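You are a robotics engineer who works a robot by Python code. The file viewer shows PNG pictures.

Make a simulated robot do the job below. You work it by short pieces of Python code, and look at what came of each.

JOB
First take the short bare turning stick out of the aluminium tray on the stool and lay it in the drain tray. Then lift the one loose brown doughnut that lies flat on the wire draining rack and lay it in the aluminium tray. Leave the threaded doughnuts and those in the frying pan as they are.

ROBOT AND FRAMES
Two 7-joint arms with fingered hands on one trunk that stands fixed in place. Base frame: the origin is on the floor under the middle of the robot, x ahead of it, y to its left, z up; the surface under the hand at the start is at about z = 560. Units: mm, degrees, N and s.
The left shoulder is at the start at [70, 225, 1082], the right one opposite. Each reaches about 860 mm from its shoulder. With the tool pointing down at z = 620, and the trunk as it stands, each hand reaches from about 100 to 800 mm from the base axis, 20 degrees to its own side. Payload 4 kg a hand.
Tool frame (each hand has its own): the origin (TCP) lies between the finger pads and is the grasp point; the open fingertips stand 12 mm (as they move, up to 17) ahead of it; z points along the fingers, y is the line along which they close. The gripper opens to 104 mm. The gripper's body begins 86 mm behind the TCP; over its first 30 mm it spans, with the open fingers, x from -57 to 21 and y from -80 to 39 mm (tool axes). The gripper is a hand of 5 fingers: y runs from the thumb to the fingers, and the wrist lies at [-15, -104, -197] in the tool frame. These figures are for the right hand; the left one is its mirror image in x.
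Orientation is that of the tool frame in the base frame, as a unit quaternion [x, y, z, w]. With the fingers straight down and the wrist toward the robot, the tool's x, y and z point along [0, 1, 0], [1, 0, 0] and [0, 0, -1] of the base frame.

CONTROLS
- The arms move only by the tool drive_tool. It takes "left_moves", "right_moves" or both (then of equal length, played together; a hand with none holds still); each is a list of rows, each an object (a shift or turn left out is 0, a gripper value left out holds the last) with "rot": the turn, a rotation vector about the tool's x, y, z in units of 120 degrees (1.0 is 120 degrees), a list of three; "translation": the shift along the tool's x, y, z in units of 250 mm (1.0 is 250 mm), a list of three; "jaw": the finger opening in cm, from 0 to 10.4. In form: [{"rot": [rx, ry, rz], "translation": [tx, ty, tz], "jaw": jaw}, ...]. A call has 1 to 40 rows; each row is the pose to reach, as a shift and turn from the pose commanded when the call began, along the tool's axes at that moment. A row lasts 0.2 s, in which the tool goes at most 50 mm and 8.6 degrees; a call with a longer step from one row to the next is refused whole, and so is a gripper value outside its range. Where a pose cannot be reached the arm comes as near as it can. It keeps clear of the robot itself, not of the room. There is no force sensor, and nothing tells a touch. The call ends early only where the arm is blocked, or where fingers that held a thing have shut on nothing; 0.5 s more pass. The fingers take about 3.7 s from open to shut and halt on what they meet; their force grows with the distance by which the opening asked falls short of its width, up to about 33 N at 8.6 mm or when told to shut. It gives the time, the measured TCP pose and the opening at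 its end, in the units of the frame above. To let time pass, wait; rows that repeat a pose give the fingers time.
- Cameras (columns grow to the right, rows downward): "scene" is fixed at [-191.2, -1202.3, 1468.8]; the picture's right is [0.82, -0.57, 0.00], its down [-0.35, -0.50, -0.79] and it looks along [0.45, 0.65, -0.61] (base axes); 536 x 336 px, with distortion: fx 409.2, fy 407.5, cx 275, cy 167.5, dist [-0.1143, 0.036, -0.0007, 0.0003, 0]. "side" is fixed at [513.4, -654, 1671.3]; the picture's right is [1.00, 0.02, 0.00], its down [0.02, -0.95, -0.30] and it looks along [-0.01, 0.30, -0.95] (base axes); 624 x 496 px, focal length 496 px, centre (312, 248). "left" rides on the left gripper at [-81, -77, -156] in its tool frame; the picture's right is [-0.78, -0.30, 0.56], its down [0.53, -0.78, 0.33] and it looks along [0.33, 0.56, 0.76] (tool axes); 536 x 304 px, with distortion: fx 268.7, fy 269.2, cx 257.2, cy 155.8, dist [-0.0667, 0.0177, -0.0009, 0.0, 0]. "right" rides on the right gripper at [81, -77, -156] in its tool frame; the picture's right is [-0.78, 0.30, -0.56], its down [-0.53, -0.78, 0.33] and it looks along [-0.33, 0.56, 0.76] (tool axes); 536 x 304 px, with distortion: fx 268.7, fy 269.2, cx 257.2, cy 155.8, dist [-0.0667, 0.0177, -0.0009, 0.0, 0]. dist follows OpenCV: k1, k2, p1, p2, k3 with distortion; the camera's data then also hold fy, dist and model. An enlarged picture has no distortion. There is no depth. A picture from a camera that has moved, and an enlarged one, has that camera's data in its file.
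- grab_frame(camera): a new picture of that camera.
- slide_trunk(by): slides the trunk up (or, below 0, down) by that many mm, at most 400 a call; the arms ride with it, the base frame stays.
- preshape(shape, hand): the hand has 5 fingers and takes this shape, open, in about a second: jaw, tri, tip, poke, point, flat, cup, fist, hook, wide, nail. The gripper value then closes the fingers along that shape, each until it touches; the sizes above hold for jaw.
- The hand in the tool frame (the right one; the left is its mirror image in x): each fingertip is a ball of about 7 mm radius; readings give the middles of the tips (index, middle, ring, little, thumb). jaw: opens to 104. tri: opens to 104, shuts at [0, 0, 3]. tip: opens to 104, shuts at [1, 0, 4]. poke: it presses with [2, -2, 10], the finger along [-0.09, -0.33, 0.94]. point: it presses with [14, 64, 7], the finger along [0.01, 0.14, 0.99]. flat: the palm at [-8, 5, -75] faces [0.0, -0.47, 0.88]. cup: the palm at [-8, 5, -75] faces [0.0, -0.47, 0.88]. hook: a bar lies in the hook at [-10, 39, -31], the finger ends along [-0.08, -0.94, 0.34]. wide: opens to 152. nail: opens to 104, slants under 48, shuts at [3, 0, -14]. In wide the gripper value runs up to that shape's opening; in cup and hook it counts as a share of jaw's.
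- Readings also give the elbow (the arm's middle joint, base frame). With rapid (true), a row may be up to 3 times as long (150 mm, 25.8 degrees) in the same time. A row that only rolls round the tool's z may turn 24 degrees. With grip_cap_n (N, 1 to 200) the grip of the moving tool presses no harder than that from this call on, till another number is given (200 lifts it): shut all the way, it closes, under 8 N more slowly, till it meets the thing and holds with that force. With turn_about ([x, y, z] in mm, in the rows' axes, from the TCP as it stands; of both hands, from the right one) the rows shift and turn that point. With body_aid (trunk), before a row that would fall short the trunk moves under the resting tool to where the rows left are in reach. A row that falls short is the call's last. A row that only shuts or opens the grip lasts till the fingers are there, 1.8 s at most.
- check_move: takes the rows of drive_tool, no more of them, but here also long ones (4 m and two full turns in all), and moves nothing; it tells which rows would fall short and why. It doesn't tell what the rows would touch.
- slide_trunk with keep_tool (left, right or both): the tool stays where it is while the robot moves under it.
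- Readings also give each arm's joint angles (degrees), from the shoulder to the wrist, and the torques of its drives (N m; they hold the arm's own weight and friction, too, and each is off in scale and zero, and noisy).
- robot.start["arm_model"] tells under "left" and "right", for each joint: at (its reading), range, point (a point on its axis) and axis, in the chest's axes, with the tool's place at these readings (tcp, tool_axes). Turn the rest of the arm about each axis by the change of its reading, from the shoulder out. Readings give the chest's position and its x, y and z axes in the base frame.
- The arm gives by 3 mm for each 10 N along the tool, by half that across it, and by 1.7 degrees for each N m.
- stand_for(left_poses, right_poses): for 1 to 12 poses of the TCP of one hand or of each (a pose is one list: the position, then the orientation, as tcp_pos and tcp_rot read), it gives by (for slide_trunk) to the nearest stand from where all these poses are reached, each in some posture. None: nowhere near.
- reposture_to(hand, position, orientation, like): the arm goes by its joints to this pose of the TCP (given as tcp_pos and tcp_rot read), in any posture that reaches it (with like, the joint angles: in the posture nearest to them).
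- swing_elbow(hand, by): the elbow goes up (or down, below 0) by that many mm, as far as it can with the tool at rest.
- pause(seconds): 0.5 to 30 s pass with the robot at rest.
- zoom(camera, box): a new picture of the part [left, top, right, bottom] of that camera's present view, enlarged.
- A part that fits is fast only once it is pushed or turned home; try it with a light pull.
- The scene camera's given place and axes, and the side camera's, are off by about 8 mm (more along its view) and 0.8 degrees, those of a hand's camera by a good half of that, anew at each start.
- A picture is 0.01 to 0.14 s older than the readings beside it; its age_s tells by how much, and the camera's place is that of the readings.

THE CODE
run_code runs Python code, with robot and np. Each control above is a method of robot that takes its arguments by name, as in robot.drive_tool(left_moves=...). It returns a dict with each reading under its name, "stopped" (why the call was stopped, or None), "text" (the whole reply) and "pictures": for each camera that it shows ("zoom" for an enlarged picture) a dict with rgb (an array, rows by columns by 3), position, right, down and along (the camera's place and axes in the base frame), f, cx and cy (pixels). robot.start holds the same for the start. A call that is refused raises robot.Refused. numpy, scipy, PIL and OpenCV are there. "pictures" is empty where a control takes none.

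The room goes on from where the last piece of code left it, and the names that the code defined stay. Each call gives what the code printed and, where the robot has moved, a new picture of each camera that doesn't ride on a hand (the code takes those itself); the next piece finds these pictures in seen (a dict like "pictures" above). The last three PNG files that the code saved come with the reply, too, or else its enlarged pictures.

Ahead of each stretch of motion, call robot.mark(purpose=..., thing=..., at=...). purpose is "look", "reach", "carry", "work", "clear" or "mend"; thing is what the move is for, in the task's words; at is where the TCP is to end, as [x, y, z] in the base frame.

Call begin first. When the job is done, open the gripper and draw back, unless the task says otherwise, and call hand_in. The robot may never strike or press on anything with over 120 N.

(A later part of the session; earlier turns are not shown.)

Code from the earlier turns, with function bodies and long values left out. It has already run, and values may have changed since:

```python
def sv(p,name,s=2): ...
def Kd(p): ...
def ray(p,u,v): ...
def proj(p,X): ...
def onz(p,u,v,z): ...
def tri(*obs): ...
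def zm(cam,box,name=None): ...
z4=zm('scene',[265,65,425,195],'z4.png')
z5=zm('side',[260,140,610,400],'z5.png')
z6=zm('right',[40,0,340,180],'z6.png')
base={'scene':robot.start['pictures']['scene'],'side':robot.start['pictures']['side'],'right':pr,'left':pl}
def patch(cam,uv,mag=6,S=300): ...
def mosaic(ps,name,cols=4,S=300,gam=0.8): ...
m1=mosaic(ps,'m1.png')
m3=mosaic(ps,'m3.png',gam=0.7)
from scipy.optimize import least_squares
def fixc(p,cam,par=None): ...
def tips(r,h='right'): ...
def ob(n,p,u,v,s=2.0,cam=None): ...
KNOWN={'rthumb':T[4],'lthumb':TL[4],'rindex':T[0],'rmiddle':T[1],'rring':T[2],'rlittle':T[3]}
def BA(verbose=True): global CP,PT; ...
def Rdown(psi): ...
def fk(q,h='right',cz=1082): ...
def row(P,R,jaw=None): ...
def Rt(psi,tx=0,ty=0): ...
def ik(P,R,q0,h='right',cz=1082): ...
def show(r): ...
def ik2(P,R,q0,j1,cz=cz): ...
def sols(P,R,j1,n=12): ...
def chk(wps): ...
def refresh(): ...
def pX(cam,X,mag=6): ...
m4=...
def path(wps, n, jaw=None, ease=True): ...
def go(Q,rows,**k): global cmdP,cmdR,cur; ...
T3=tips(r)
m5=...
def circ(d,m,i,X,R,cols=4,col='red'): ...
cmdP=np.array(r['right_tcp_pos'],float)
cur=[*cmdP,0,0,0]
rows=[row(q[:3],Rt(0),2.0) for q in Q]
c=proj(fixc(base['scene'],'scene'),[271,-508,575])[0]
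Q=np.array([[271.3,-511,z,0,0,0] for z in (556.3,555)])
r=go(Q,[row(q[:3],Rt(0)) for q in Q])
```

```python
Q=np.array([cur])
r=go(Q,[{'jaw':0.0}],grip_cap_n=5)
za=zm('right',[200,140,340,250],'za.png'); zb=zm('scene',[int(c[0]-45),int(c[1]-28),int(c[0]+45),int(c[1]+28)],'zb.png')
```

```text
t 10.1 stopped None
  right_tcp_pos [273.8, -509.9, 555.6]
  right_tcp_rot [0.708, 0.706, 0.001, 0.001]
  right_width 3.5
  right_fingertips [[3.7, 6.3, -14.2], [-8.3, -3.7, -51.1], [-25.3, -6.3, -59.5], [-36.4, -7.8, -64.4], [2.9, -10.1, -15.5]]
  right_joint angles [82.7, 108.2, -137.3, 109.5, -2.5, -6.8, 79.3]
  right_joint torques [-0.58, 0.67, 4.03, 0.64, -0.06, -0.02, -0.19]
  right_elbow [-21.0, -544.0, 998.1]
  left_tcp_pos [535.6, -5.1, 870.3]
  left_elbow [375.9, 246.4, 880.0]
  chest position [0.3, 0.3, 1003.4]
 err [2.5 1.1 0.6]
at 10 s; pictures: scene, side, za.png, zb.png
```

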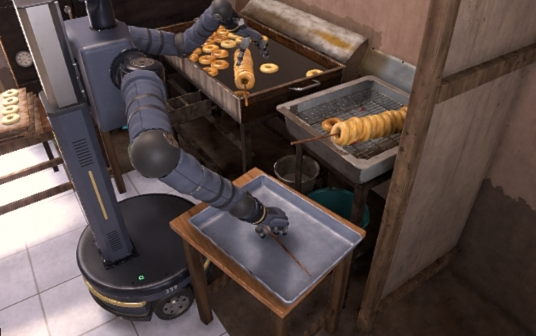

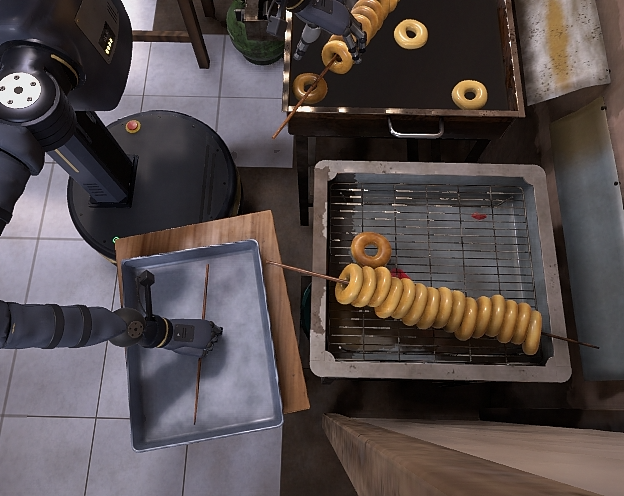

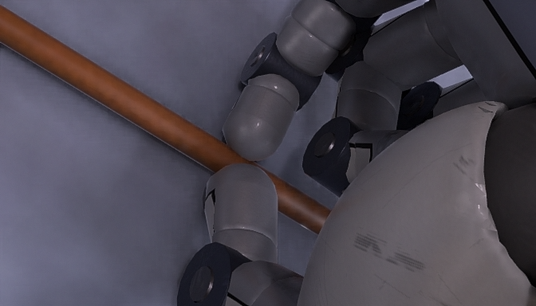

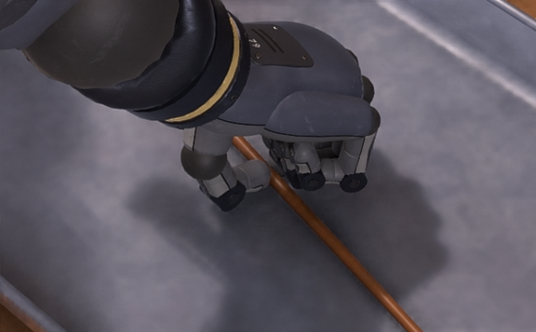

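```python
robot.mark(purpose='carry',thing='short bare turning stick',at=[708,-313,722])
Q=np.array([[271.3,-511,z,0,0,0] for z in (560,567,575,583,591,599)])
r=go(Q,[row(q[:3],Rt(0)) for q in Q])
refresh(); sv(base['right'],'right.png')
za=zm('right',[200,140,340,250],'za.png'); zb=zm('scene',[200,170,350,290],'zb.png')
```

```text
t 11.7 stopped None
  right_tcp_pos [271.7, -508.9, 599.2]
  right_tcp_rot [0.708, 0.707, -0.001, 0.0]
  right_width 2.2
  right_fingertips [[3.7, 6.3, -14.2], [-8.9, -2.5, -56.8], [-25.3, -6.4, -64.2], [-37.3, -5.8, -69.2], [2.2, -9.7, -16.6]]
  right_joint angles [62.0, 110.8, -116.0, 115.4, 4.7, -6.7, 76.4]
  right_joint torques [0.58, 6.23, 5.52, 0.36, -0.05, 0.22, -0.14]
  right_elbow [-21.6, -541.1, 1044.2]
  left_tcp_pos [535.7, -5.1, 870.3]
  left_elbow [375.9, 246.4, 880.0]
  chest position [0.4, 0.2, 1003.4]
 err [0.4 2.1 0.2]
at 12 s; pictures: scene, side, right.png, za.png, zb.png
```

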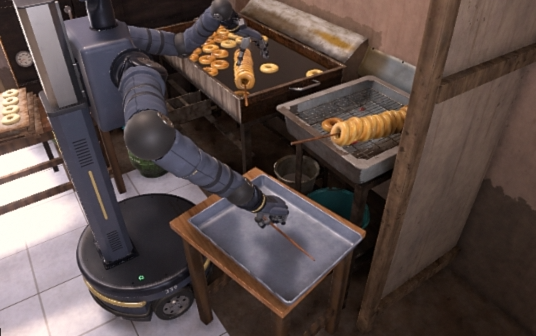

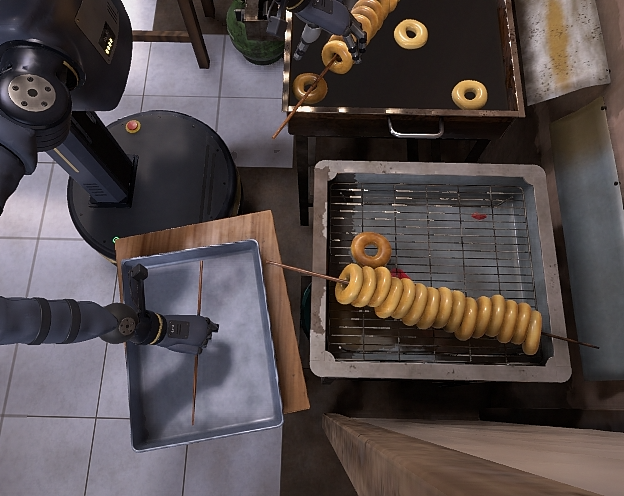

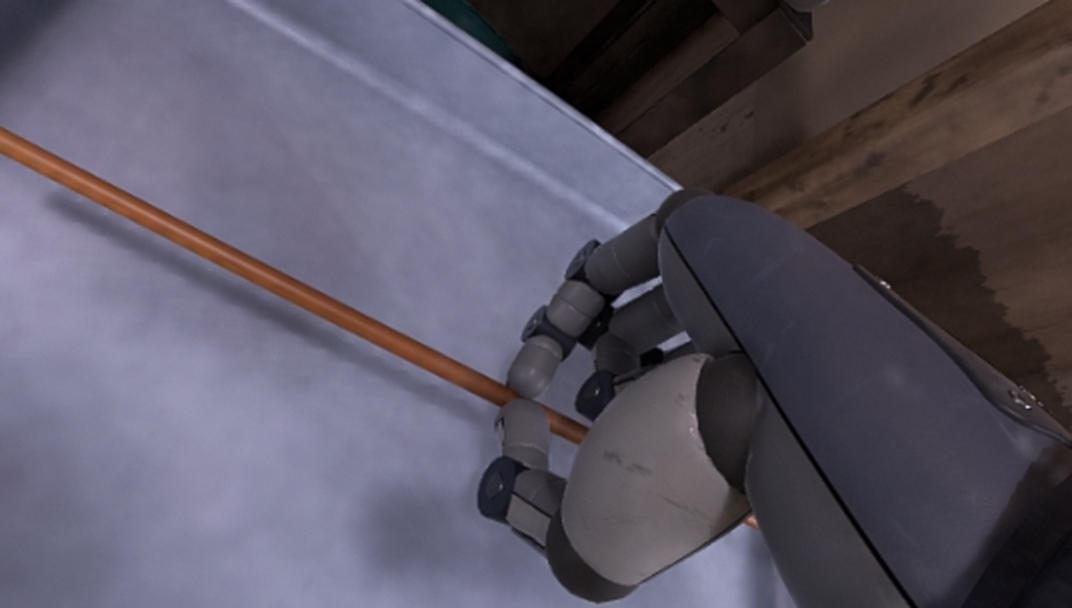

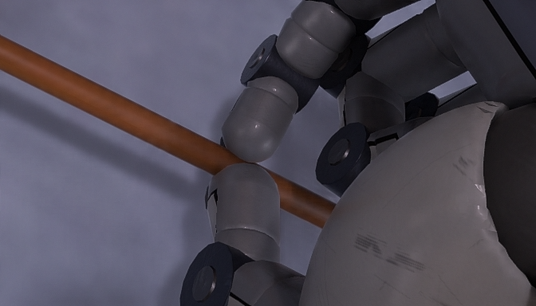

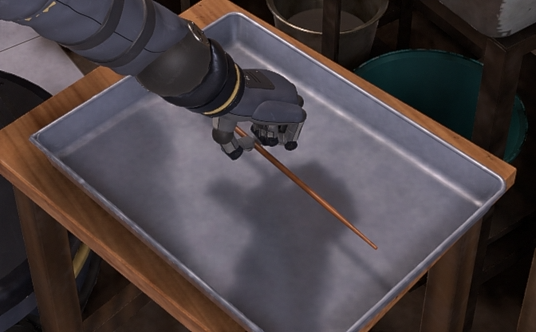

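```python
eB=tri((fixc(zb,'scene'),376,248),(fixc(base['side'],'side'),193,424)); print(eB)
m6=mosaic([patch('side',[202,261]),patch('side',[193,424]),patch('scene',[313,260])],'m6.png',cols=3)
for name,w in {'a':[cur,(280,-505,700,2),(320,-470,800,15),(450,-390,850,38),(600,-330,845,55),(695,-313,800,57)],
          'b':[cur,(285,-508,680,10),(330,-480,800,35),(450,-395,850,55),(600,-330,845,57),(695,-313,800,57)],
          'f':[cur,(280,-510,700,2),(325,-500,810,15),(430,-460,850,40),(590,-350,850,57),(695,-313,800,57)]}.items():
    Q,rows=path(w,32)
    print(name,robot.check_move(right_moves=rows+[row([708,-313,760],Rt(57)),row([708,-313,720],Rt(57))])['text'].split('\n')[0])
```

```text
(array([ 279.9, -697.7,  624.8]), [0.6, 0.6])
a every row is in reach
b every row is in reach
f every row is in reach
at 12 s; pictures: scene, side, m6.png
```

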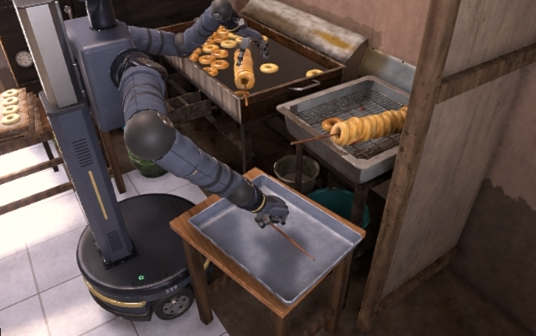

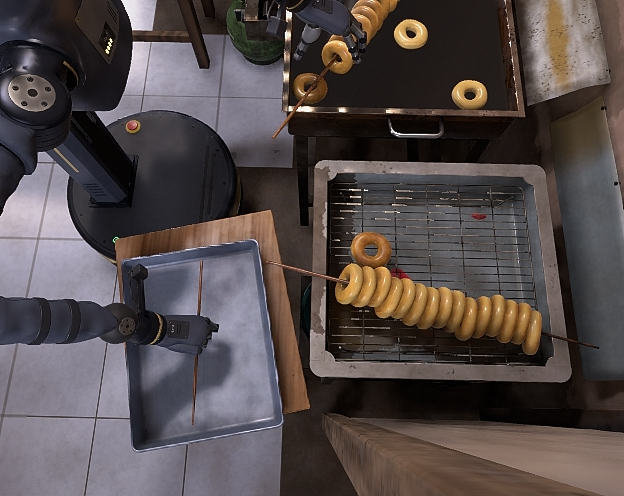

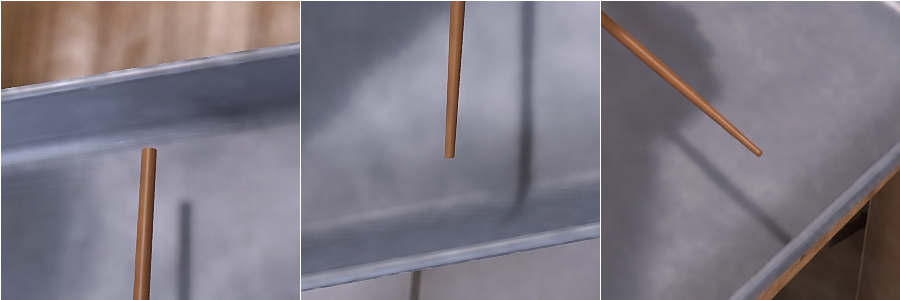

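```python
eB=tri((fixc(m6[2],'scene'),760,154),(fixc(m6[1],'side'),449.5,158)); print(eB)
Q,rows=path([cur,(280,-505,700,2),(320,-470,800,15),(450,-390,850,38),(600,-330,845,53),(700,-313,790,55)],32)
print(robot.check_move(right_moves=rows+[row([708,-313,760],Rt(55)),row([708,-313,720],Rt(55))])['text'].split('\n')[0])
r=go(Q,rows)
refresh(); sv(base['right'],'right.png')
za=zm('side',[290,140,570,360],'za.png'); zb=zm('scene',[265,55,425,175],'zb.png')
```

```text
(array([ 279.6, -699.7,  626.3]), [0.1, 0.1])
every row is in reach
t 19.8 stopped None
  right_tcp_pos [699.0, -311.7, 789.1]
  right_tcp_rot [0.301, 0.954, 0.0, -0.001]
  right_width 1.2
  right_fingertips [[4.7, 6.2, -14.1], [-8.9, -2.5, -56.8], [-24.8, -4.6, -64.1], [-37.3, -5.8, -69.2], [3.4, -11.0, -14.8]]
  right_joint angles [80.0, 36.5, -66.2, 42.8, 100.8, -73.3, -54.2]
  right_joint torques [17.43, 0.52, 5.99, 1.54, 0.49, 0.51, -0.1]
  right_elbow [341.6, -406.3, 960.8]
  left_tcp_pos [535.8, -5.3, 870.2]
  left_elbow [376.7, 251.5, 878.8]
  chest position [-0.1, -0.1, 1001.6]
 err [-1.   1.3 -0.9]
at 20 s; pictures: scene, side, right.png, za.png, zb.png
```

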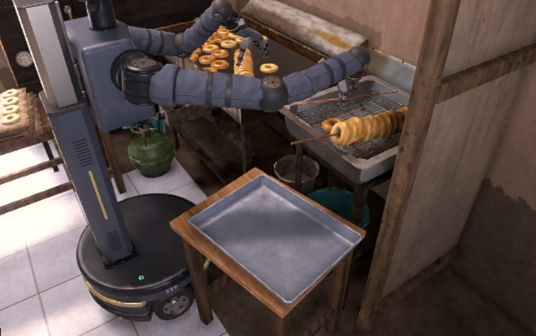

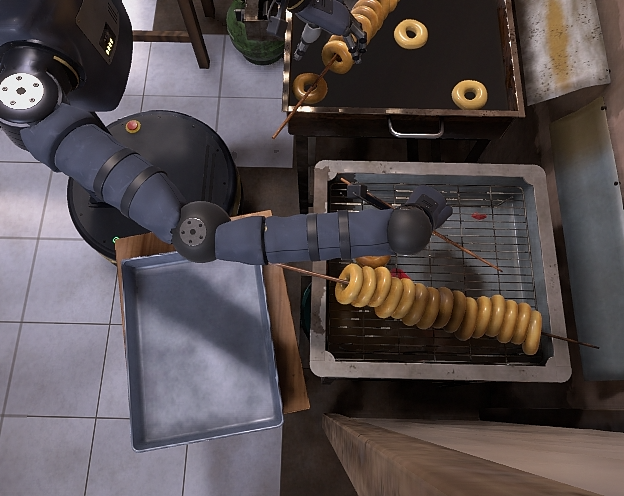

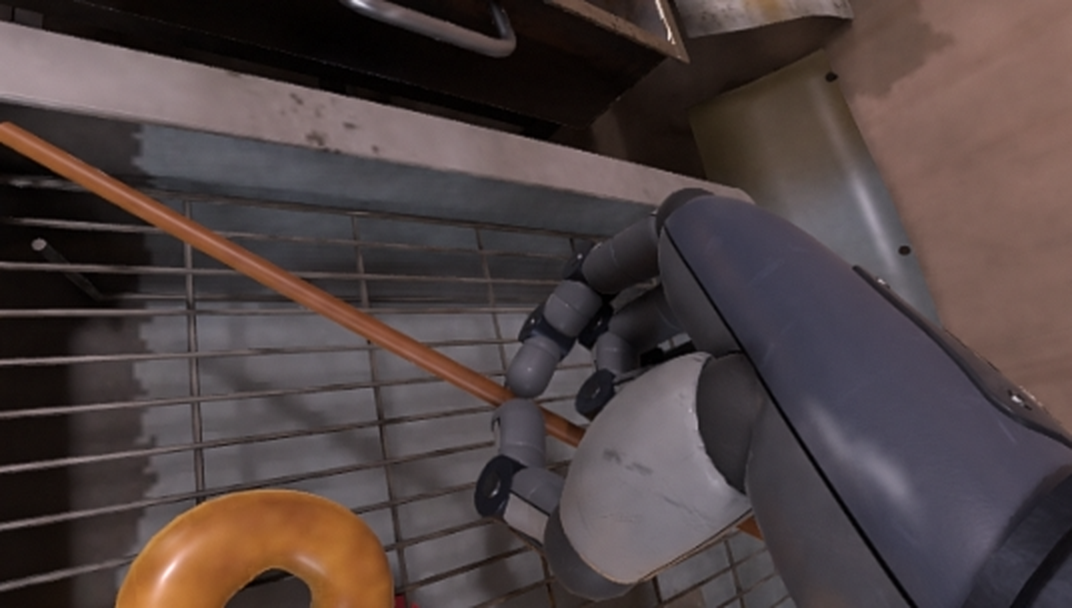

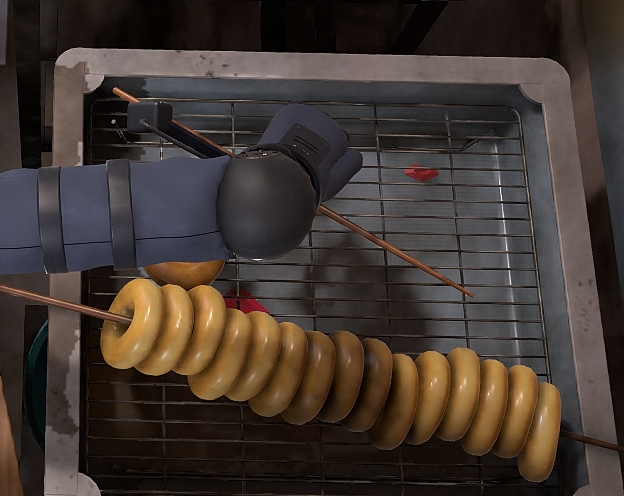

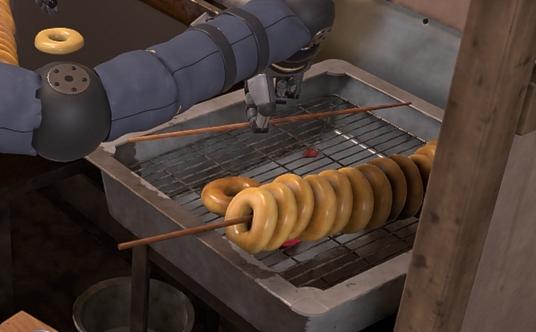

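```python
Rc=fixc(base['right'],'right'); pr5=base['right']
A=tri((fixc(za,'side'),114,89),(fixc(zb,'scene'),129,140)); B=tri((fixc(za,'side'),473,295),(fixc(zb,'scene'),411,103)); print(A,B,np.linalg.norm(A[0]-B[0]))
print('leg',tri((Rc,39/2-.25,245/2-.25),(fixc(m3[9],'side'),529,877)))
print('x1',tri((Rc,189/2-.25,201/2-.25),(fixc(z5,'side'),182,94)))
print('x2',tri((Rc,354/2-.25,215/2-.25),(fixc(z5,'side'),240,95)))
for uv in [(190,270),(192,311),(194,353),(197,400),(199,447),(201,495),(375,383),(386,463),(398,545)]: print(uv,onz(Rc,uv[0]/2,uv[1]/2,727).round(1))
for uv in [(182,110),(182,119),(182,131),(182,143),(183,156),(183,169),(241,158),(242,171),(243,186),(243,199),(243,212)]: print(uv,onz(fixc(z5,'side'),*uv,727).round(1))
zc=zm('right',[0,60,268,212],'zc.png'); zd=zm('right',[20,190,230,304],'zd.png'); ze=zm('side',[315,155,435,250],'ze.png')
```

```text
(array([ 566.9, -223.5,  775.8]), [0.1, 0.1]) (array([ 849.9, -423.7,  830.1]), [0.7, 0.7]) 350.8810767197342
leg (array([ 570.1, -225.7,  710.8]), [0.7, 0.7])
x1 (array([ 615.4, -208.9,  723.2]), [1.5, 1.5])
x2 (array([ 681.4, -211.4,  729.1]), [0.2, 0.2])
(190, 270) [ 616.2 -239.7  727. ]
(192, 311) [ 616.3 -255.6  727. ]
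(194, 353) [ 616.3 -271.3  727. ]
(197, 400) [ 616.5 -288.1  727. ]
(199, 447) [ 616.2 -304.1  727. ]
(201, 495) [ 615.9 -319.9  727. ]
(375, 383) [ 681.7 -287.4  727. ]
(386, 463) [ 681.5 -319.9  727. ]
(398, 545) [ 681.4 -351.3  727. ]
(182, 110) [ 613.4 -231.2  727. ]
(182, 119) [ 613.3 -242.6  727. ]
(182, 131) [ 613.1 -257.8  727. ]
(182, 143) [ 613.  -272.7  727. ]
(183, 156) [ 613.9 -288.8  727. ]
(183, 169) [ 613.8 -304.7  727. ]
(241, 158) [ 680.6 -289.9  727. ]
(242, 171) [ 681.3 -305.8  727. ]
(243, 186) [ 681.9 -323.9  727. ]
(243, 199) [ 681.4 -339.5  727. ]
(243, 212) [ 680.9 -355.   727. ]
at 20 s; pictures: zc.png, zd.png, ze.png
```

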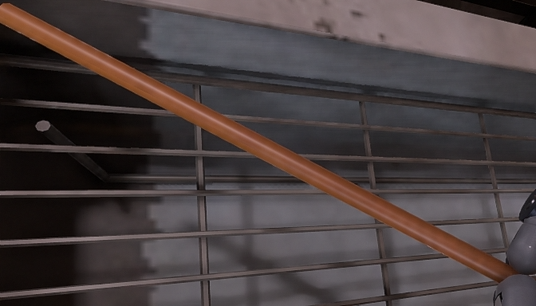

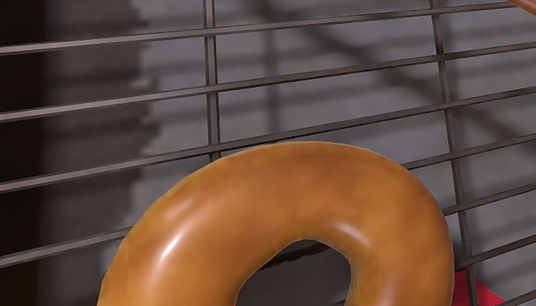

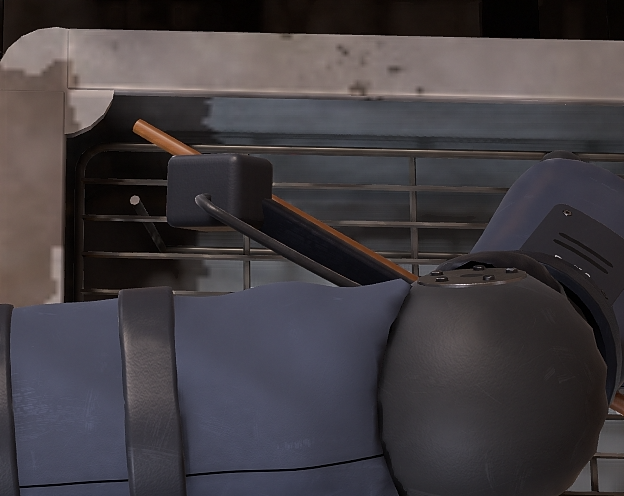

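```python
Q=np.array([[702,-313,785,55,0,0.3],[705,-313,774,55,0,1],[708,-313,761,55,0,1.6],[709,-313,750,55,0,2],[709,-313,742,55,0,2],[709,-313,736,55,0,2],[709,-313,731,55,0,2],[709,-313,727,55,0,2],[709,-313,723.5,55,0,2],[709,-313,721,55,0,2]])
rows=[row(q[:3],Rt(*q[3:])) for q in Q]
t=robot.check_move(right_moves=rows)['text']; print(t)
if t.startswith('every'):
    r=go(Q,rows)
    refresh(); sv(base['right'],'right.png')
    za=zm('side',[290,140,570,360],'za.png'); zb=zm('scene',[265,65,425,185],'zb.png')
```

```text
every row is in reach
right fingertips at the last pose, as now bent (base frame): [[709.0, -304.0, 735.0], [717.0, -321.0, 777.0], [729.0, -332.0, 784.0], [738.0, -340.0, 788.0], [701.0, -320.0, 736.0]]
t 22.1 stopped None
  right_tcp_pos [708.7, -313.2, 720.6]
  right_tcp_rot [0.3, 0.954, 0.004, -0.018]
  right_width 1.0
  right_fingertips [[4.7, 6.2, -14.1], [-8.9, -2.5, -56.8], [-24.8, -4.6, -64.1], [-37.3, -5.8, -69.2], [3.4, -11.0, -14.8]]
  right_joint angles [76.1, 29.0, -63.8, 27.1, 101.4, -71.7, -64.9]
  right_joint torques [18.33, 0.67, 4.73, 2.22, 0.58, 0.33, -0.15]
  right_elbow [362.8, -370.1, 939.5]
  left_tcp_pos [535.8, -5.2, 870.2]
  left_elbow [376.7, 251.5, 878.8]
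  chest position [-0.1, -0.0, 1001.6]
 err [-0.3 -0.2 -0.4]
at 22 s; pictures: scene, side, right.png, za.png, zb.png
```

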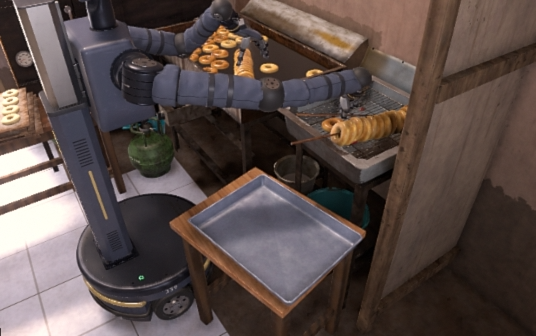

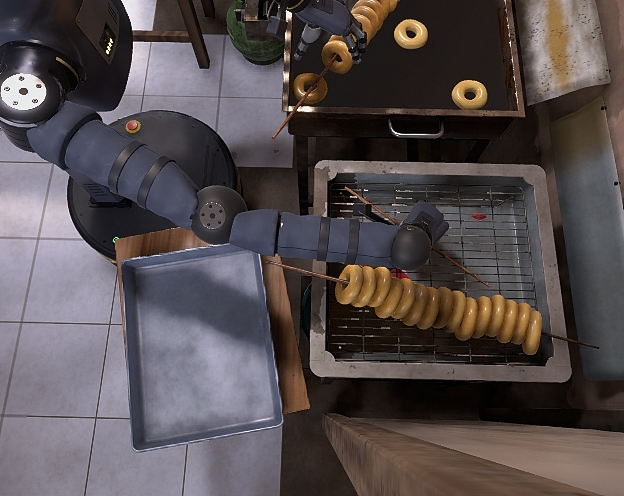

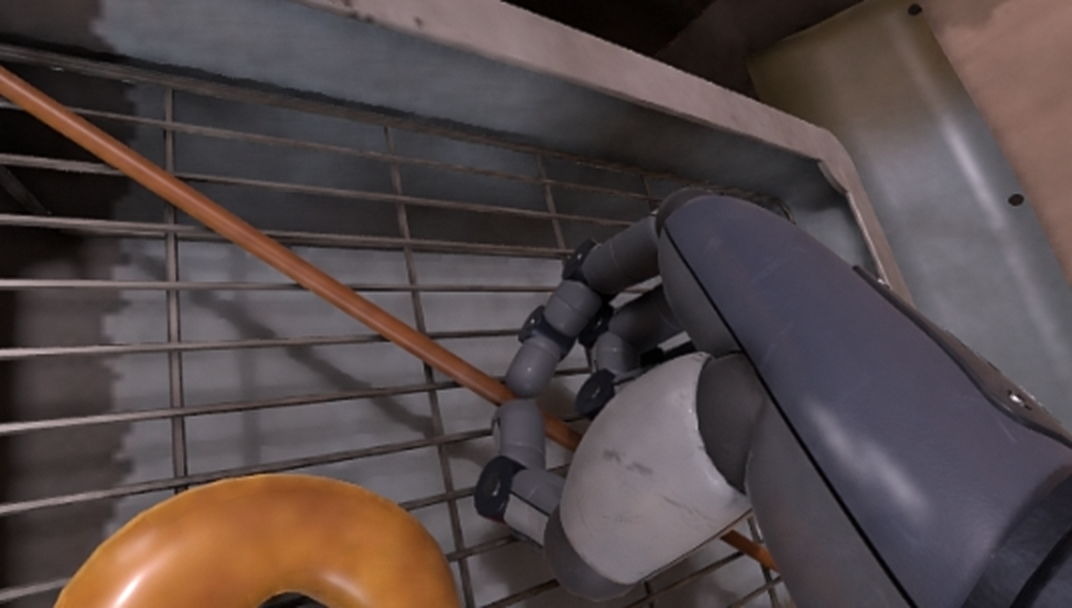

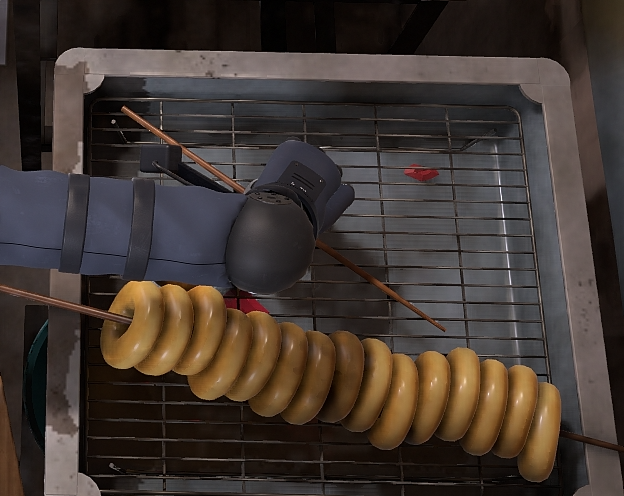

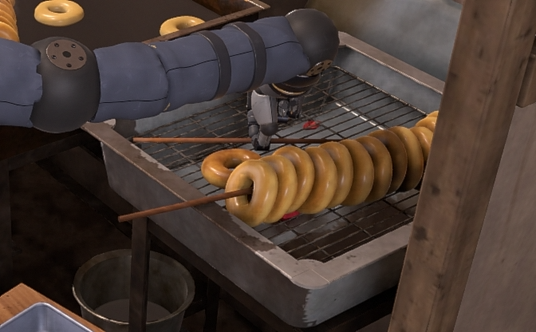

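```python
A=tri((fixc(za,'side'),123,108),(fixc(zb,'scene'),133,140)); print(A, onz(fixc(za,'side'),444,330,732))
pr6=base['right']
# fit a torus to outline points of the loose doughnut in several pictures
def torus_pts(C,R,rr,N):
    N=N/np.linalg.norm(N); a=np.cross(N,[0.3,1,0.1]); a/=np.linalg.norm(a); b=np.cross(N,a)
    t=np.linspace(0,2*np.pi,360,endpoint=False)
    return C+R*(np.outer(np.cos(t),a)+np.outer(np.sin(t),b))
def tres(C,R,rr,N,obs):
    ring=torus_pts(C,R,rr,N); out=[]
    for o,D in obs: out.append(np.linalg.norm(np.cross(ring-o,D),axis=1).min()-rr)
    return np.array(out)
def rays(p,cam,uvs,s=1): q=fixc(p,cam); return [ray(q,u/s,v/s) for u,v in uvs]
od=rays(m1[7],'side',[(924,460),(940,405),(985,371),(1040,365),(1100,379),(1145,415),(1167,475),(1158,525),(1130,565),(935,510),(962,548),(1004,475),(1045,440),(1085,470),(1050,511)])
od+=rays(m1[11],'right',[(936,725),(955,684),(1005,663),(1060,675),(1100,710),(1126,770),(1060,834),(1000,820),(955,780)])
od+=rays(m1[3],'scene',[(991,155),(1005,126),(1045,111),(1090,112),(1005,182),(1030,194)])
od+=rays(pr5,'right',[(120,590),(165,525),(220,497),(280,489),(340,506),(380,545),(394,590)],2)
od+=rays(pr6,'right',[(60,598),(110,540),(190,488),(280,474),(370,490),(430,535),(458,595)],2)
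s=least_squares(lambda x:tres(x[:3],x[3],x[4],np.array([0,0,1.]),od),[628,-359,739,26,13]); print('loose',s.x.round(1),s.fun.round(1)); DON=s.x
o1=rays(z5,'side',[(134,292),(140,262),(152,241),(168,236),(181,245),(185,262),(178,287),(165,304),(150,309),(139,303)])
o1+=rays(z6,'right',[(286,135),(295,108),(320,96),(348,103),(367,130),(364,158),(348,178),(330,183),(292,155)])
o1+=rays(z4,'scene',[(229,180),(237,157),(255,147),(272,155),(277,175),(270,198),(255,208)])
s=least_squares(lambda x:tres(x[:3],x[3],x[4],np.array([1,x[5],x[6]]),o1),[585,-432,765,26,13,-.3,0]); print('first threaded',s.x.round(2),s.fun.round(1)); TH1=s.x
for uv in [(168,236),(193,242),(217,243),(243,261),(262,263),(286,272),(308,279)]: print(onz(fixc(z5,'side'),*uv,775).round(0))
```

```text
(array([ 577.8, -220.6,  729.6]), [0.3, 0.3]) [ 859.4000012  -428.72840391  732.        ]
loose [ 629.  -360.8  739.2   26.8   13.2] [ 0.4  2.   0.6 -2.1 -1.9 -0.6  0.3  0.6  1.  -1.3 -2.3 -0.2  0.7 -0.1
  0.3  1.1 -1.  -1.1  0.5 -0.  -0.4 -2.4 -0.1  1.   1.6  0.2 -1.5 -0.2
  0.7 -1.5  0.5  1.5 -0.1 -0.8  0.2  1.9  2.5  1.4  1.   0.  -2.2 -1.4
  0.4  0.9]
first threaded [ 5.8373e+02 -4.3558e+02  7.6215e+02  2.6330e+01  1.3500e+01 -2.6000e-01
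 -4.5000e-01] [ 0.6 -0.2  2.   0.9 -0.5 -0.3 -0.4 -0.5  0.   0.2  0.4  0.9 -0.3  0.
  0.2 -1.3  0.1  0.8 -1.1 -1.7 -1.  -0.6  0.9  0.7  1.2 -0.8]
[ 592. -398.  775.]
[ 619. -405.  775.]
[ 644. -405.  775.]
[ 671. -424.  775.]
[ 691. -426.  775.]
[ 716. -435.  775.]
[ 738. -442.  775.]
at 22 s; pictures: none, as the robot has not moved
```

```python
pre=[(707,-314,760,55,0,1),(670,-335,797,35,0,-5),(629,-361,795,15,0,-10),(629,-361,743,15,0,-10),(629,-350,790,15,0,-10)]
for psi in (15,30,45):
    print(psi,chk(pre+[(590,-340,835,15,0,-10),(430,-400,835,(15+psi)/2,0,-10),(320,-480,780,psi,0,-10),(290,-505,660,psi,0,-10),(290,-505,581,psi,0,-10),(290,-505,720,psi,0,-10)]))
```

```text
15 every row is in reach
30 every row is in reach
45 every row is in reach
at 22 s; pictures: scene, side
```

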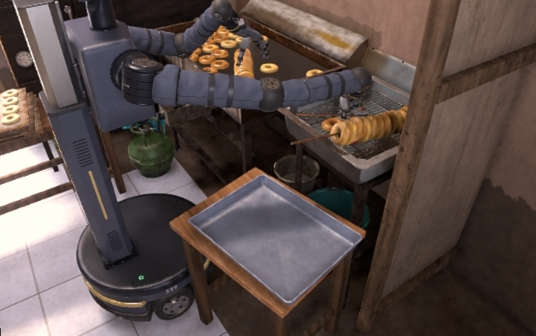

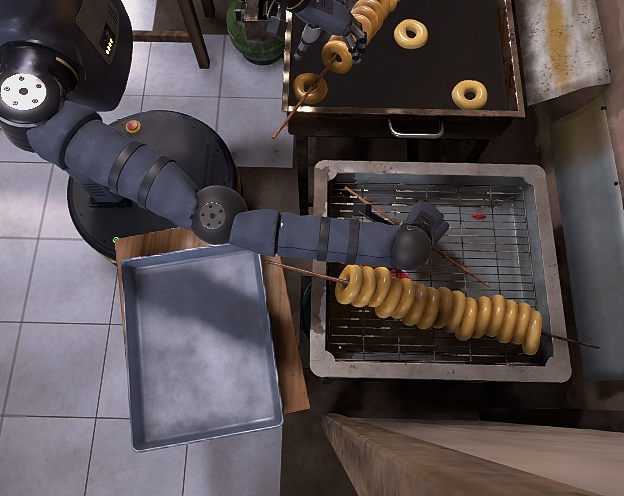

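```python
robot.mark(purpose='clear',thing='short bare turning stick',at=[707,-314,755])
Q=np.array([cur,[709,-313,726,55,0,2],[708.5,-313,738,55,0,1.6],[707,-314,755,55,0,1]])
r=go(Q,[row(q[:3],Rt(*q[3:]),j) for q,j in zip(Q,[1.6,1.6,1.6,2.2])])
robot.mark(purpose='reach',thing='loose brown doughnut',at=[629,-361,743])
Q,rows=path([cur,(690,-323,790,46,0,-2),(655,-344,800,28,0,-7),(629,-356,795,15,0,-10)],12,jaw=9.8)
r=go(Q,rows)
r=robot.preshape(shape='tri',hand='right'); show(r)
refresh(); sv(base['right'],'right.png')
za=zm('side',[290,140,570,360],'za.png'); zb=zm('scene',[265,65,425,185],'zb.png')
```

```text
t 24.2 stopped None
  right_tcp_pos [707.0, -311.8, 754.8]
  right_tcp_rot [0.301, 0.954, 0.001, -0.011]
  right_width 21.7
  right_fingertips [[3.4, 18.3, -14.1], [-8.7, -3.5, -47.2], [-25.6, -6.7, -56.0], [-36.6, -8.1, -61.6], [3.4, -19.8, -14.7]]
  right_joint angles [78.5, 33.0, -67.2, 35.0, 102.8, -71.9, -59.6]
  right_joint torques [18.22, 0.46, 5.17, 1.33, 0.61, 0.42, -0.18]
  right_elbow [353.8, -387.6, 950.9]
  left_tcp_pos [535.7, -5.3, 870.4]
  left_elbow [375.1, 252.9, 877.9]
  chest position [-0.2, -0.0, 1001.9]
 err [ 0.   2.2 -0.2]

t 26.9 stopped None
  right_tcp_pos [630.1, -354.4, 794.9]
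  right_tcp_rot [0.606, 0.791, -0.052, 0.066]
  right_width 93.6
  right_fingertips [[-0.5, 53.6, 4.2], [-8.7, -3.5, -47.2], [-25.6, -6.7, -56.0], [-36.6, -8.1, -61.6], [0.6, -57.3, 2.3]]
  right_joint angles [78.4, 60.4, -75.9, 91.2, 65.5, -60.8, 15.7]
  right_joint torques [13.2, 1.64, 8.9, -0.04, -0.35, 0.59, -0.1]
  right_elbow [247.8, -499.7, 971.6]
  left_tcp_pos [535.7, -5.2, 870.3]
  left_elbow [376.7, 251.5, 880.1]
  chest position [1.0, -0.6, 1003.3]
 err [ 1.1  1.6 -0.1]

t 27.8 stopped None
  right_tcp_pos [630.4, -354.7, 794.9]
  right_tcp_rot [0.604, 0.792, -0.053, 0.066]
  right_width 100.6
  right_fingertips [[8.1, 56.5, 2.7], [-8.5, 51.9, 4.4], [-25.6, -6.7, -56.0], [-36.6, -8.1, -61.6], [0.1, -58.5, 2.7]]
  right_joint angles [78.5, 60.4, -75.9, 91.1, 65.6, -60.8, 15.6]
  right_joint torques [13.62, 0.95, 8.82, 0.16, -0.32, 0.7, -0.13]
  right_elbow [247.8, -499.7, 971.6]
  left_tcp_pos [535.8, -5.2, 870.2]
  left_elbow [376.7, 251.5, 880.1]
  chest position [1.2, -0.7, 1003.3]
at 28 s; pictures: scene, side, right.png, za.png, zb.png
```

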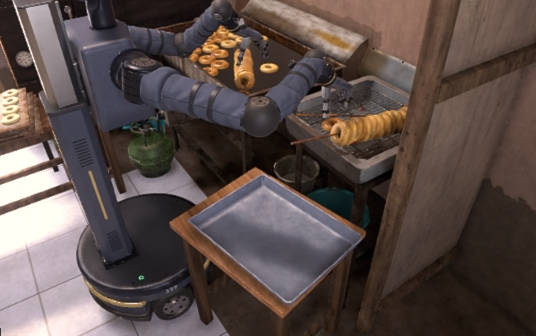

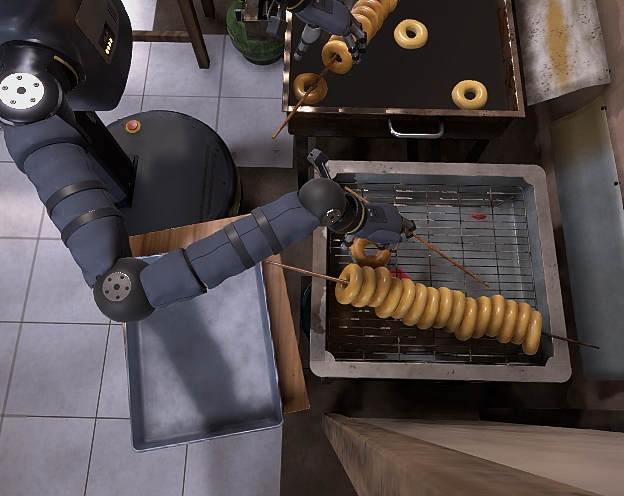

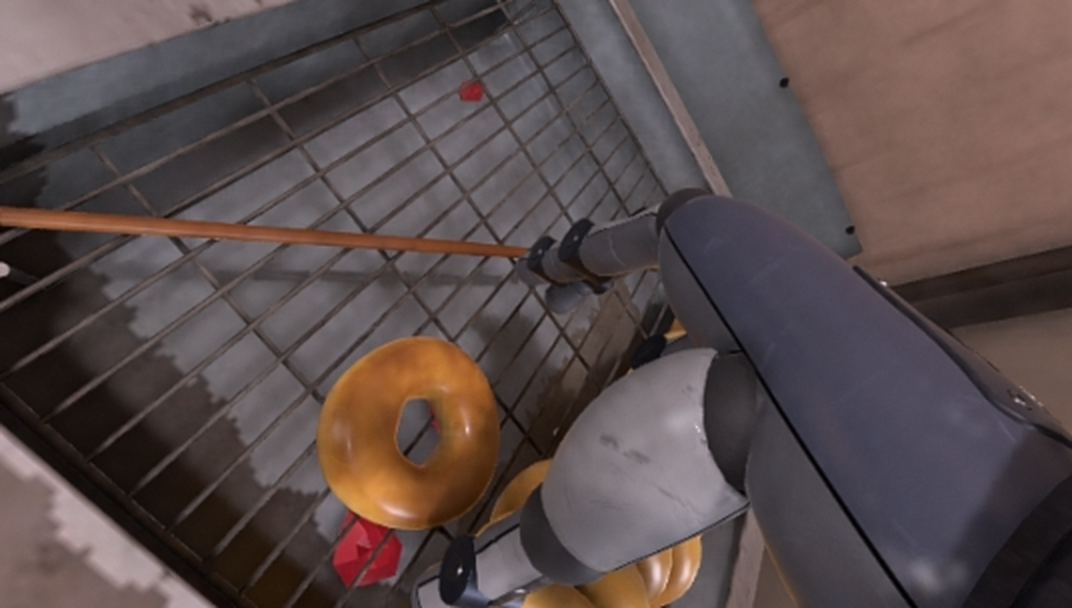

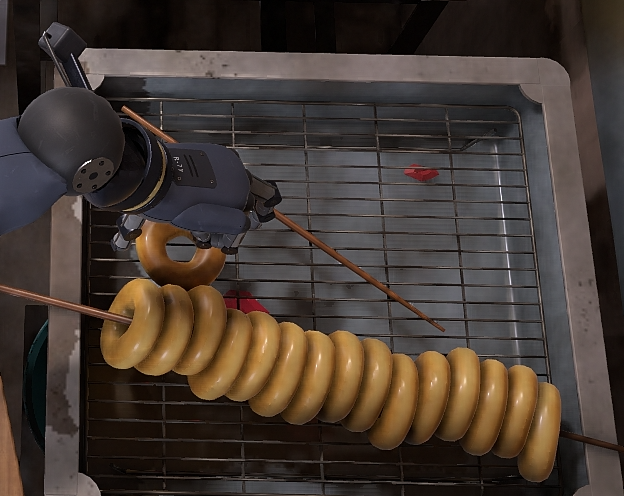

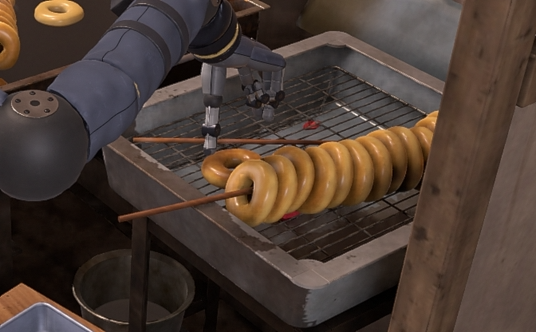

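```python
o7=rays(base['right'],'right',[(318,440),(326,395),(358,358),(415,336),(462,348),(490,385),(499,435),(488,485),(455,518),(410,529),(360,514),(328,482)],2)
s=least_squares(lambda x:tres(np.array([x[0],x[1],739.2]),x[2],13.2,np.array([0,0,1.]),o7),[628,-359,26]); print(s.x.round(1),s.fun.round(1))
C=(s.x[:2]+DON[:2])/2; print(C)
if np.linalg.norm(s.x[:2]-DON[:2])<4:
    gx,gy=C[0]+0.7,C[1]-0.3
    Q,rows=path([cur,(gx,gy,768,15,0,-10),(gx,gy,743.5,15,0,-10)],7,jaw=10.4)
    r=go(Q,rows); print(tips(r).round(1))
    refresh(); sv(base['right'],'right.png')
    za=zm('side',[310,190,450,310],'za.png'); zb=zm('scene',[290,90,390,160],'zb.png')
```

```text
[ 628.3 -360.1   26.5] [ 1.2  0.7 -1.7 -1.3  1.1  0.7  0.1  0.7 -0.5 -1.5 -0.5  1.4]
[ 628.65010027 -360.48531837]
t 29.7 stopped None
  right_tcp_pos [630.3, -359.1, 741.7]
  right_tcp_rot [0.604, 0.792, -0.053, 0.066]
  right_width 99.0
  right_fingertips [[9.1, 59.3, 3.2], [-9.7, 58.9, 3.3], [-25.6, -6.7, -56.0], [-36.6, -8.1, -61.6], [0.1, -58.5, 2.7]]
  right_joint angles [72.8, 60.1, -77.0, 90.0, 62.0, -54.7, 17.0]
  right_joint torques [13.09, 1.99, 8.71, 0.28, -0.38, 0.73, -0.14]
  right_elbow [244.5, -501.1, 952.3]
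  left_tcp_pos [535.8, -5.3, 870.2]
  left_elbow [376.7, 251.5, 880.1]
  chest position [1.2, -0.7, 1003.3]
 err [ 0.9  1.7 -1.8]

[[ 685.2 -335.3  736.8]
 [ 689.8 -353.3  739.8]
 [ 628.3 -376.   801.2]
 [ 629.5 -385.9  808.6]
 [ 574.  -374.9  739.3]]
at 30 s; pictures: scene, side, right.png, za.png, zb.png
```

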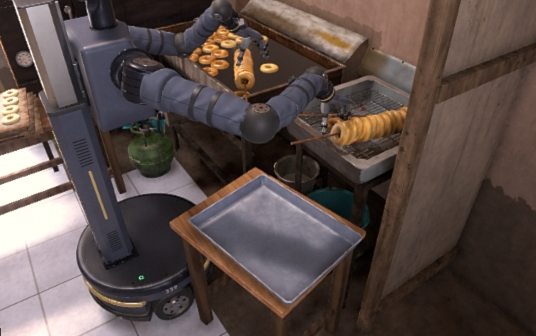

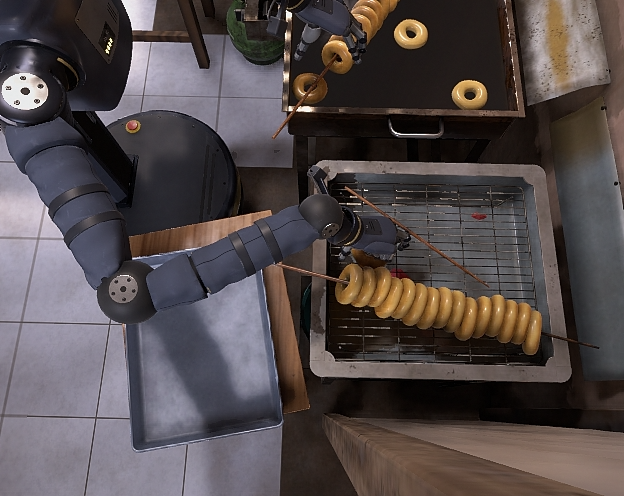

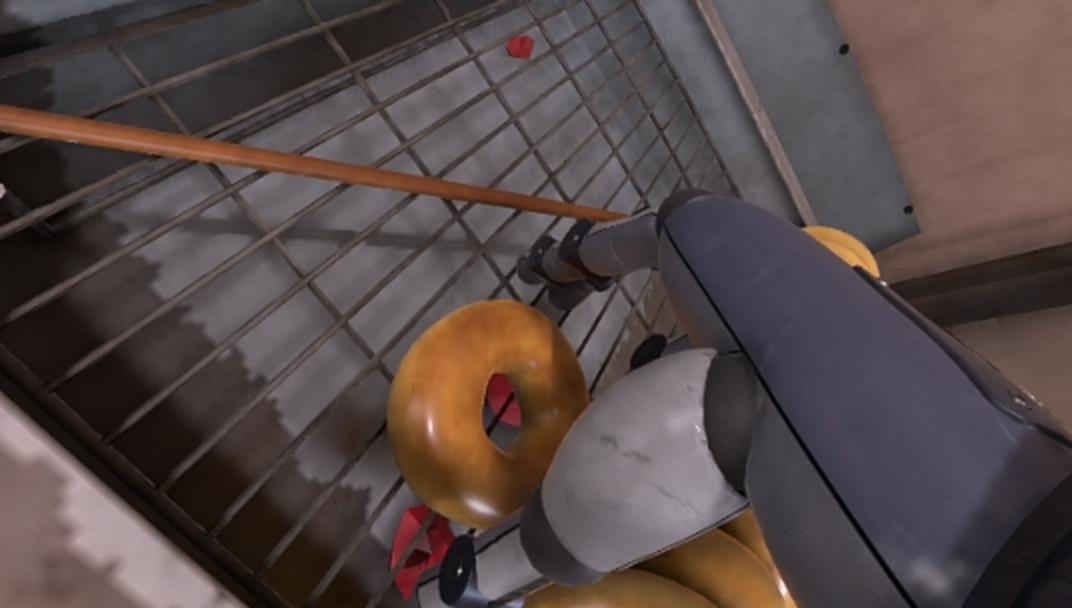

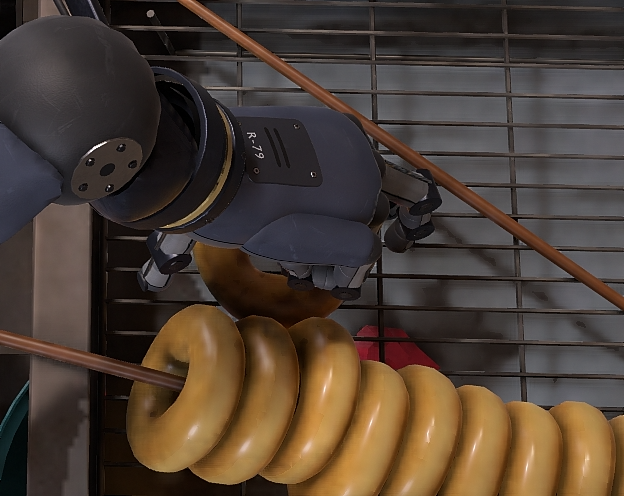

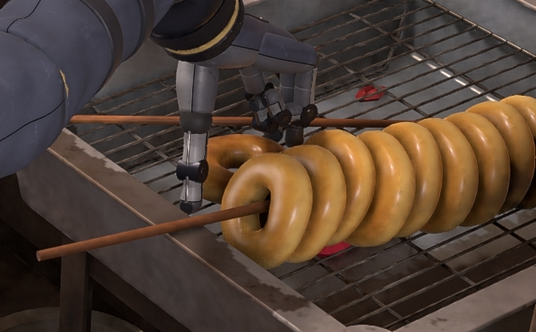

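```python
q=[gx,gy,744.7,15,0,-10]; Q=np.array([q,q])
r=go(Q,[row(q[:3],Rt(*q[3:]),9.6),row(q[:3],Rt(*q[3:]),0)],grip_cap_n=7); print(tips(r).round(1))
refresh(); sv(base['right'],'right.png')
za=zm('side',[310,190,450,310],'za.png'); zb=zm('scene',[290,90,390,160],'zb.png')
```

```text
t 34.3 stopped None
  right_tcp_pos [630.7, -359.6, 743.7]
  right_tcp_rot [0.604, 0.792, -0.053, 0.066]
  right_width 65.3
  right_fingertips [[8.8, 29.8, 4.2], [-9.3, 30.9, 3.1], [-25.5, -7.1, -59.3], [-36.6, -7.8, -64.9], [-0.2, -52.4, 3.0]]
  right_joint angles [72.9, 60.2, -76.9, 90.0, 62.1, -55.0, 16.9]
  right_joint torques [13.58, 1.99, 8.52, 0.36, -0.32, 0.69, -0.12]
  right_elbow [244.9, -501.5, 952.3]
  left_tcp_pos [535.7, -5.3, 870.3]
  left_elbow [376.7, 251.5, 880.1]
  chest position [1.1, -0.6, 1003.3]
 err [ 1.3  1.2 -1. ]

[[ 657.3 -344.1  737.9]
 [ 663.1 -360.8  742.1]
 [ 628.1 -376.   806.5]
 [ 630.1 -385.8  813.9]
 [ 580.3 -374.1  741. ]]
at 34 s; pictures: scene, side, right.png, za.png, zb.png
```

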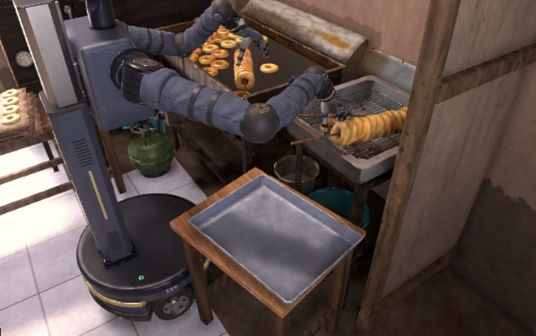

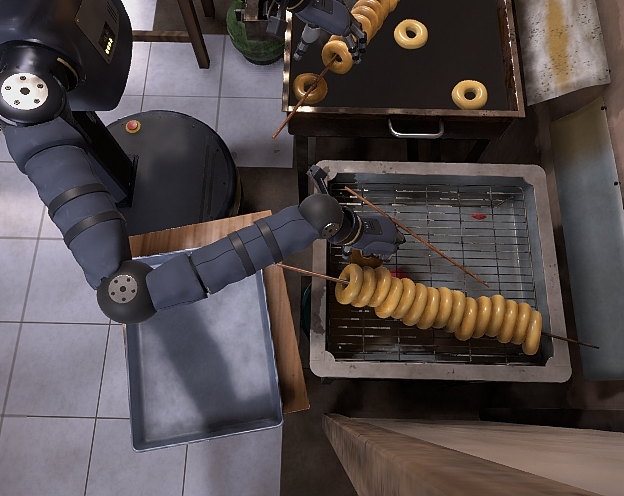

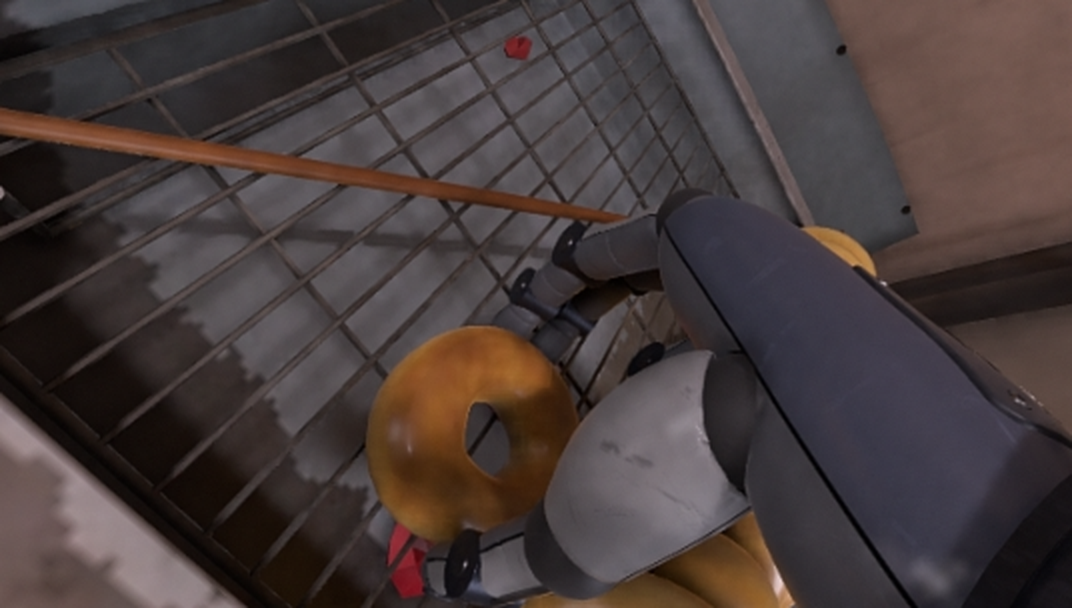

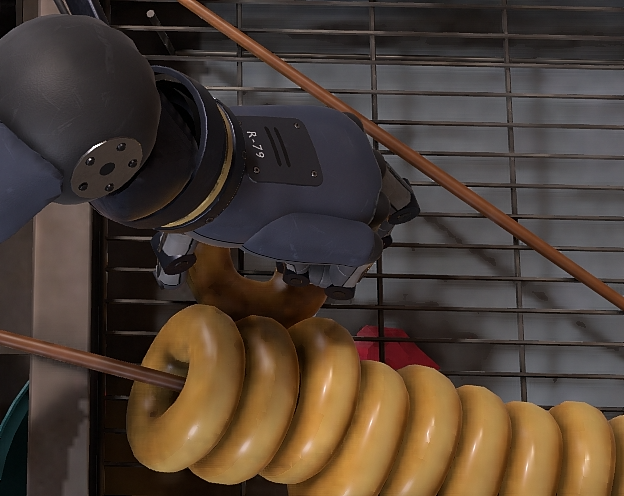

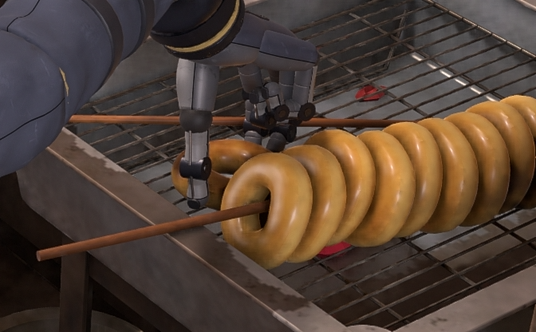

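```python
robot.mark(purpose='carry',thing='loose brown doughnut',at=[295,-505,583])
Q,rows=path([cur,(gx,gy+6,770,15,0,-10),(gx-6,gy+16,815,15,0,-10)],7)
r=go(Q,rows); print(tips(r).round(1))
refresh(); sv(base['right'],'right.png')
za=zm('side',[310,170,450,290],'za.png'); zb=zm('scene',[285,75,385,145],'zb.png')
```

```text
t 36.0 stopped None
  right_tcp_pos [623.8, -344.9, 813.1]
  right_tcp_rot [0.604, 0.792, -0.052, 0.067]
  right_width 65.0
  right_fingertips [[8.8, 29.8, 4.2], [-9.3, 30.9, 3.1], [-24.3, -5.6, -66.9], [-36.9, -6.0, -71.9], [-0.2, -52.4, 3.0]]
  right_joint angles [80.9, 60.5, -75.9, 93.8, 65.9, -63.9, 17.6]
  right_joint torques [13.47, 0.28, 8.93, -0.33, -0.29, 0.58, -0.17]
  right_elbow [248.2, -503.0, 980.2]
  left_tcp_pos [535.7, -5.2, 870.3]
  left_elbow [378.9, 252.7, 879.2]
  chest position [0.1, -0.6, 1002.0]
 err [ 0.4 -0.1 -1.9]

[[ 650.4 -329.3  807.4]
 [ 656.2 -346.1  811.6]
 [ 621.8 -358.5  883.2]
 [ 624.5 -369.8  890.2]
 [ 573.4 -359.4  810.3]]
at 36 s; pictures: scene, side, right.png, za.png, zb.png
```

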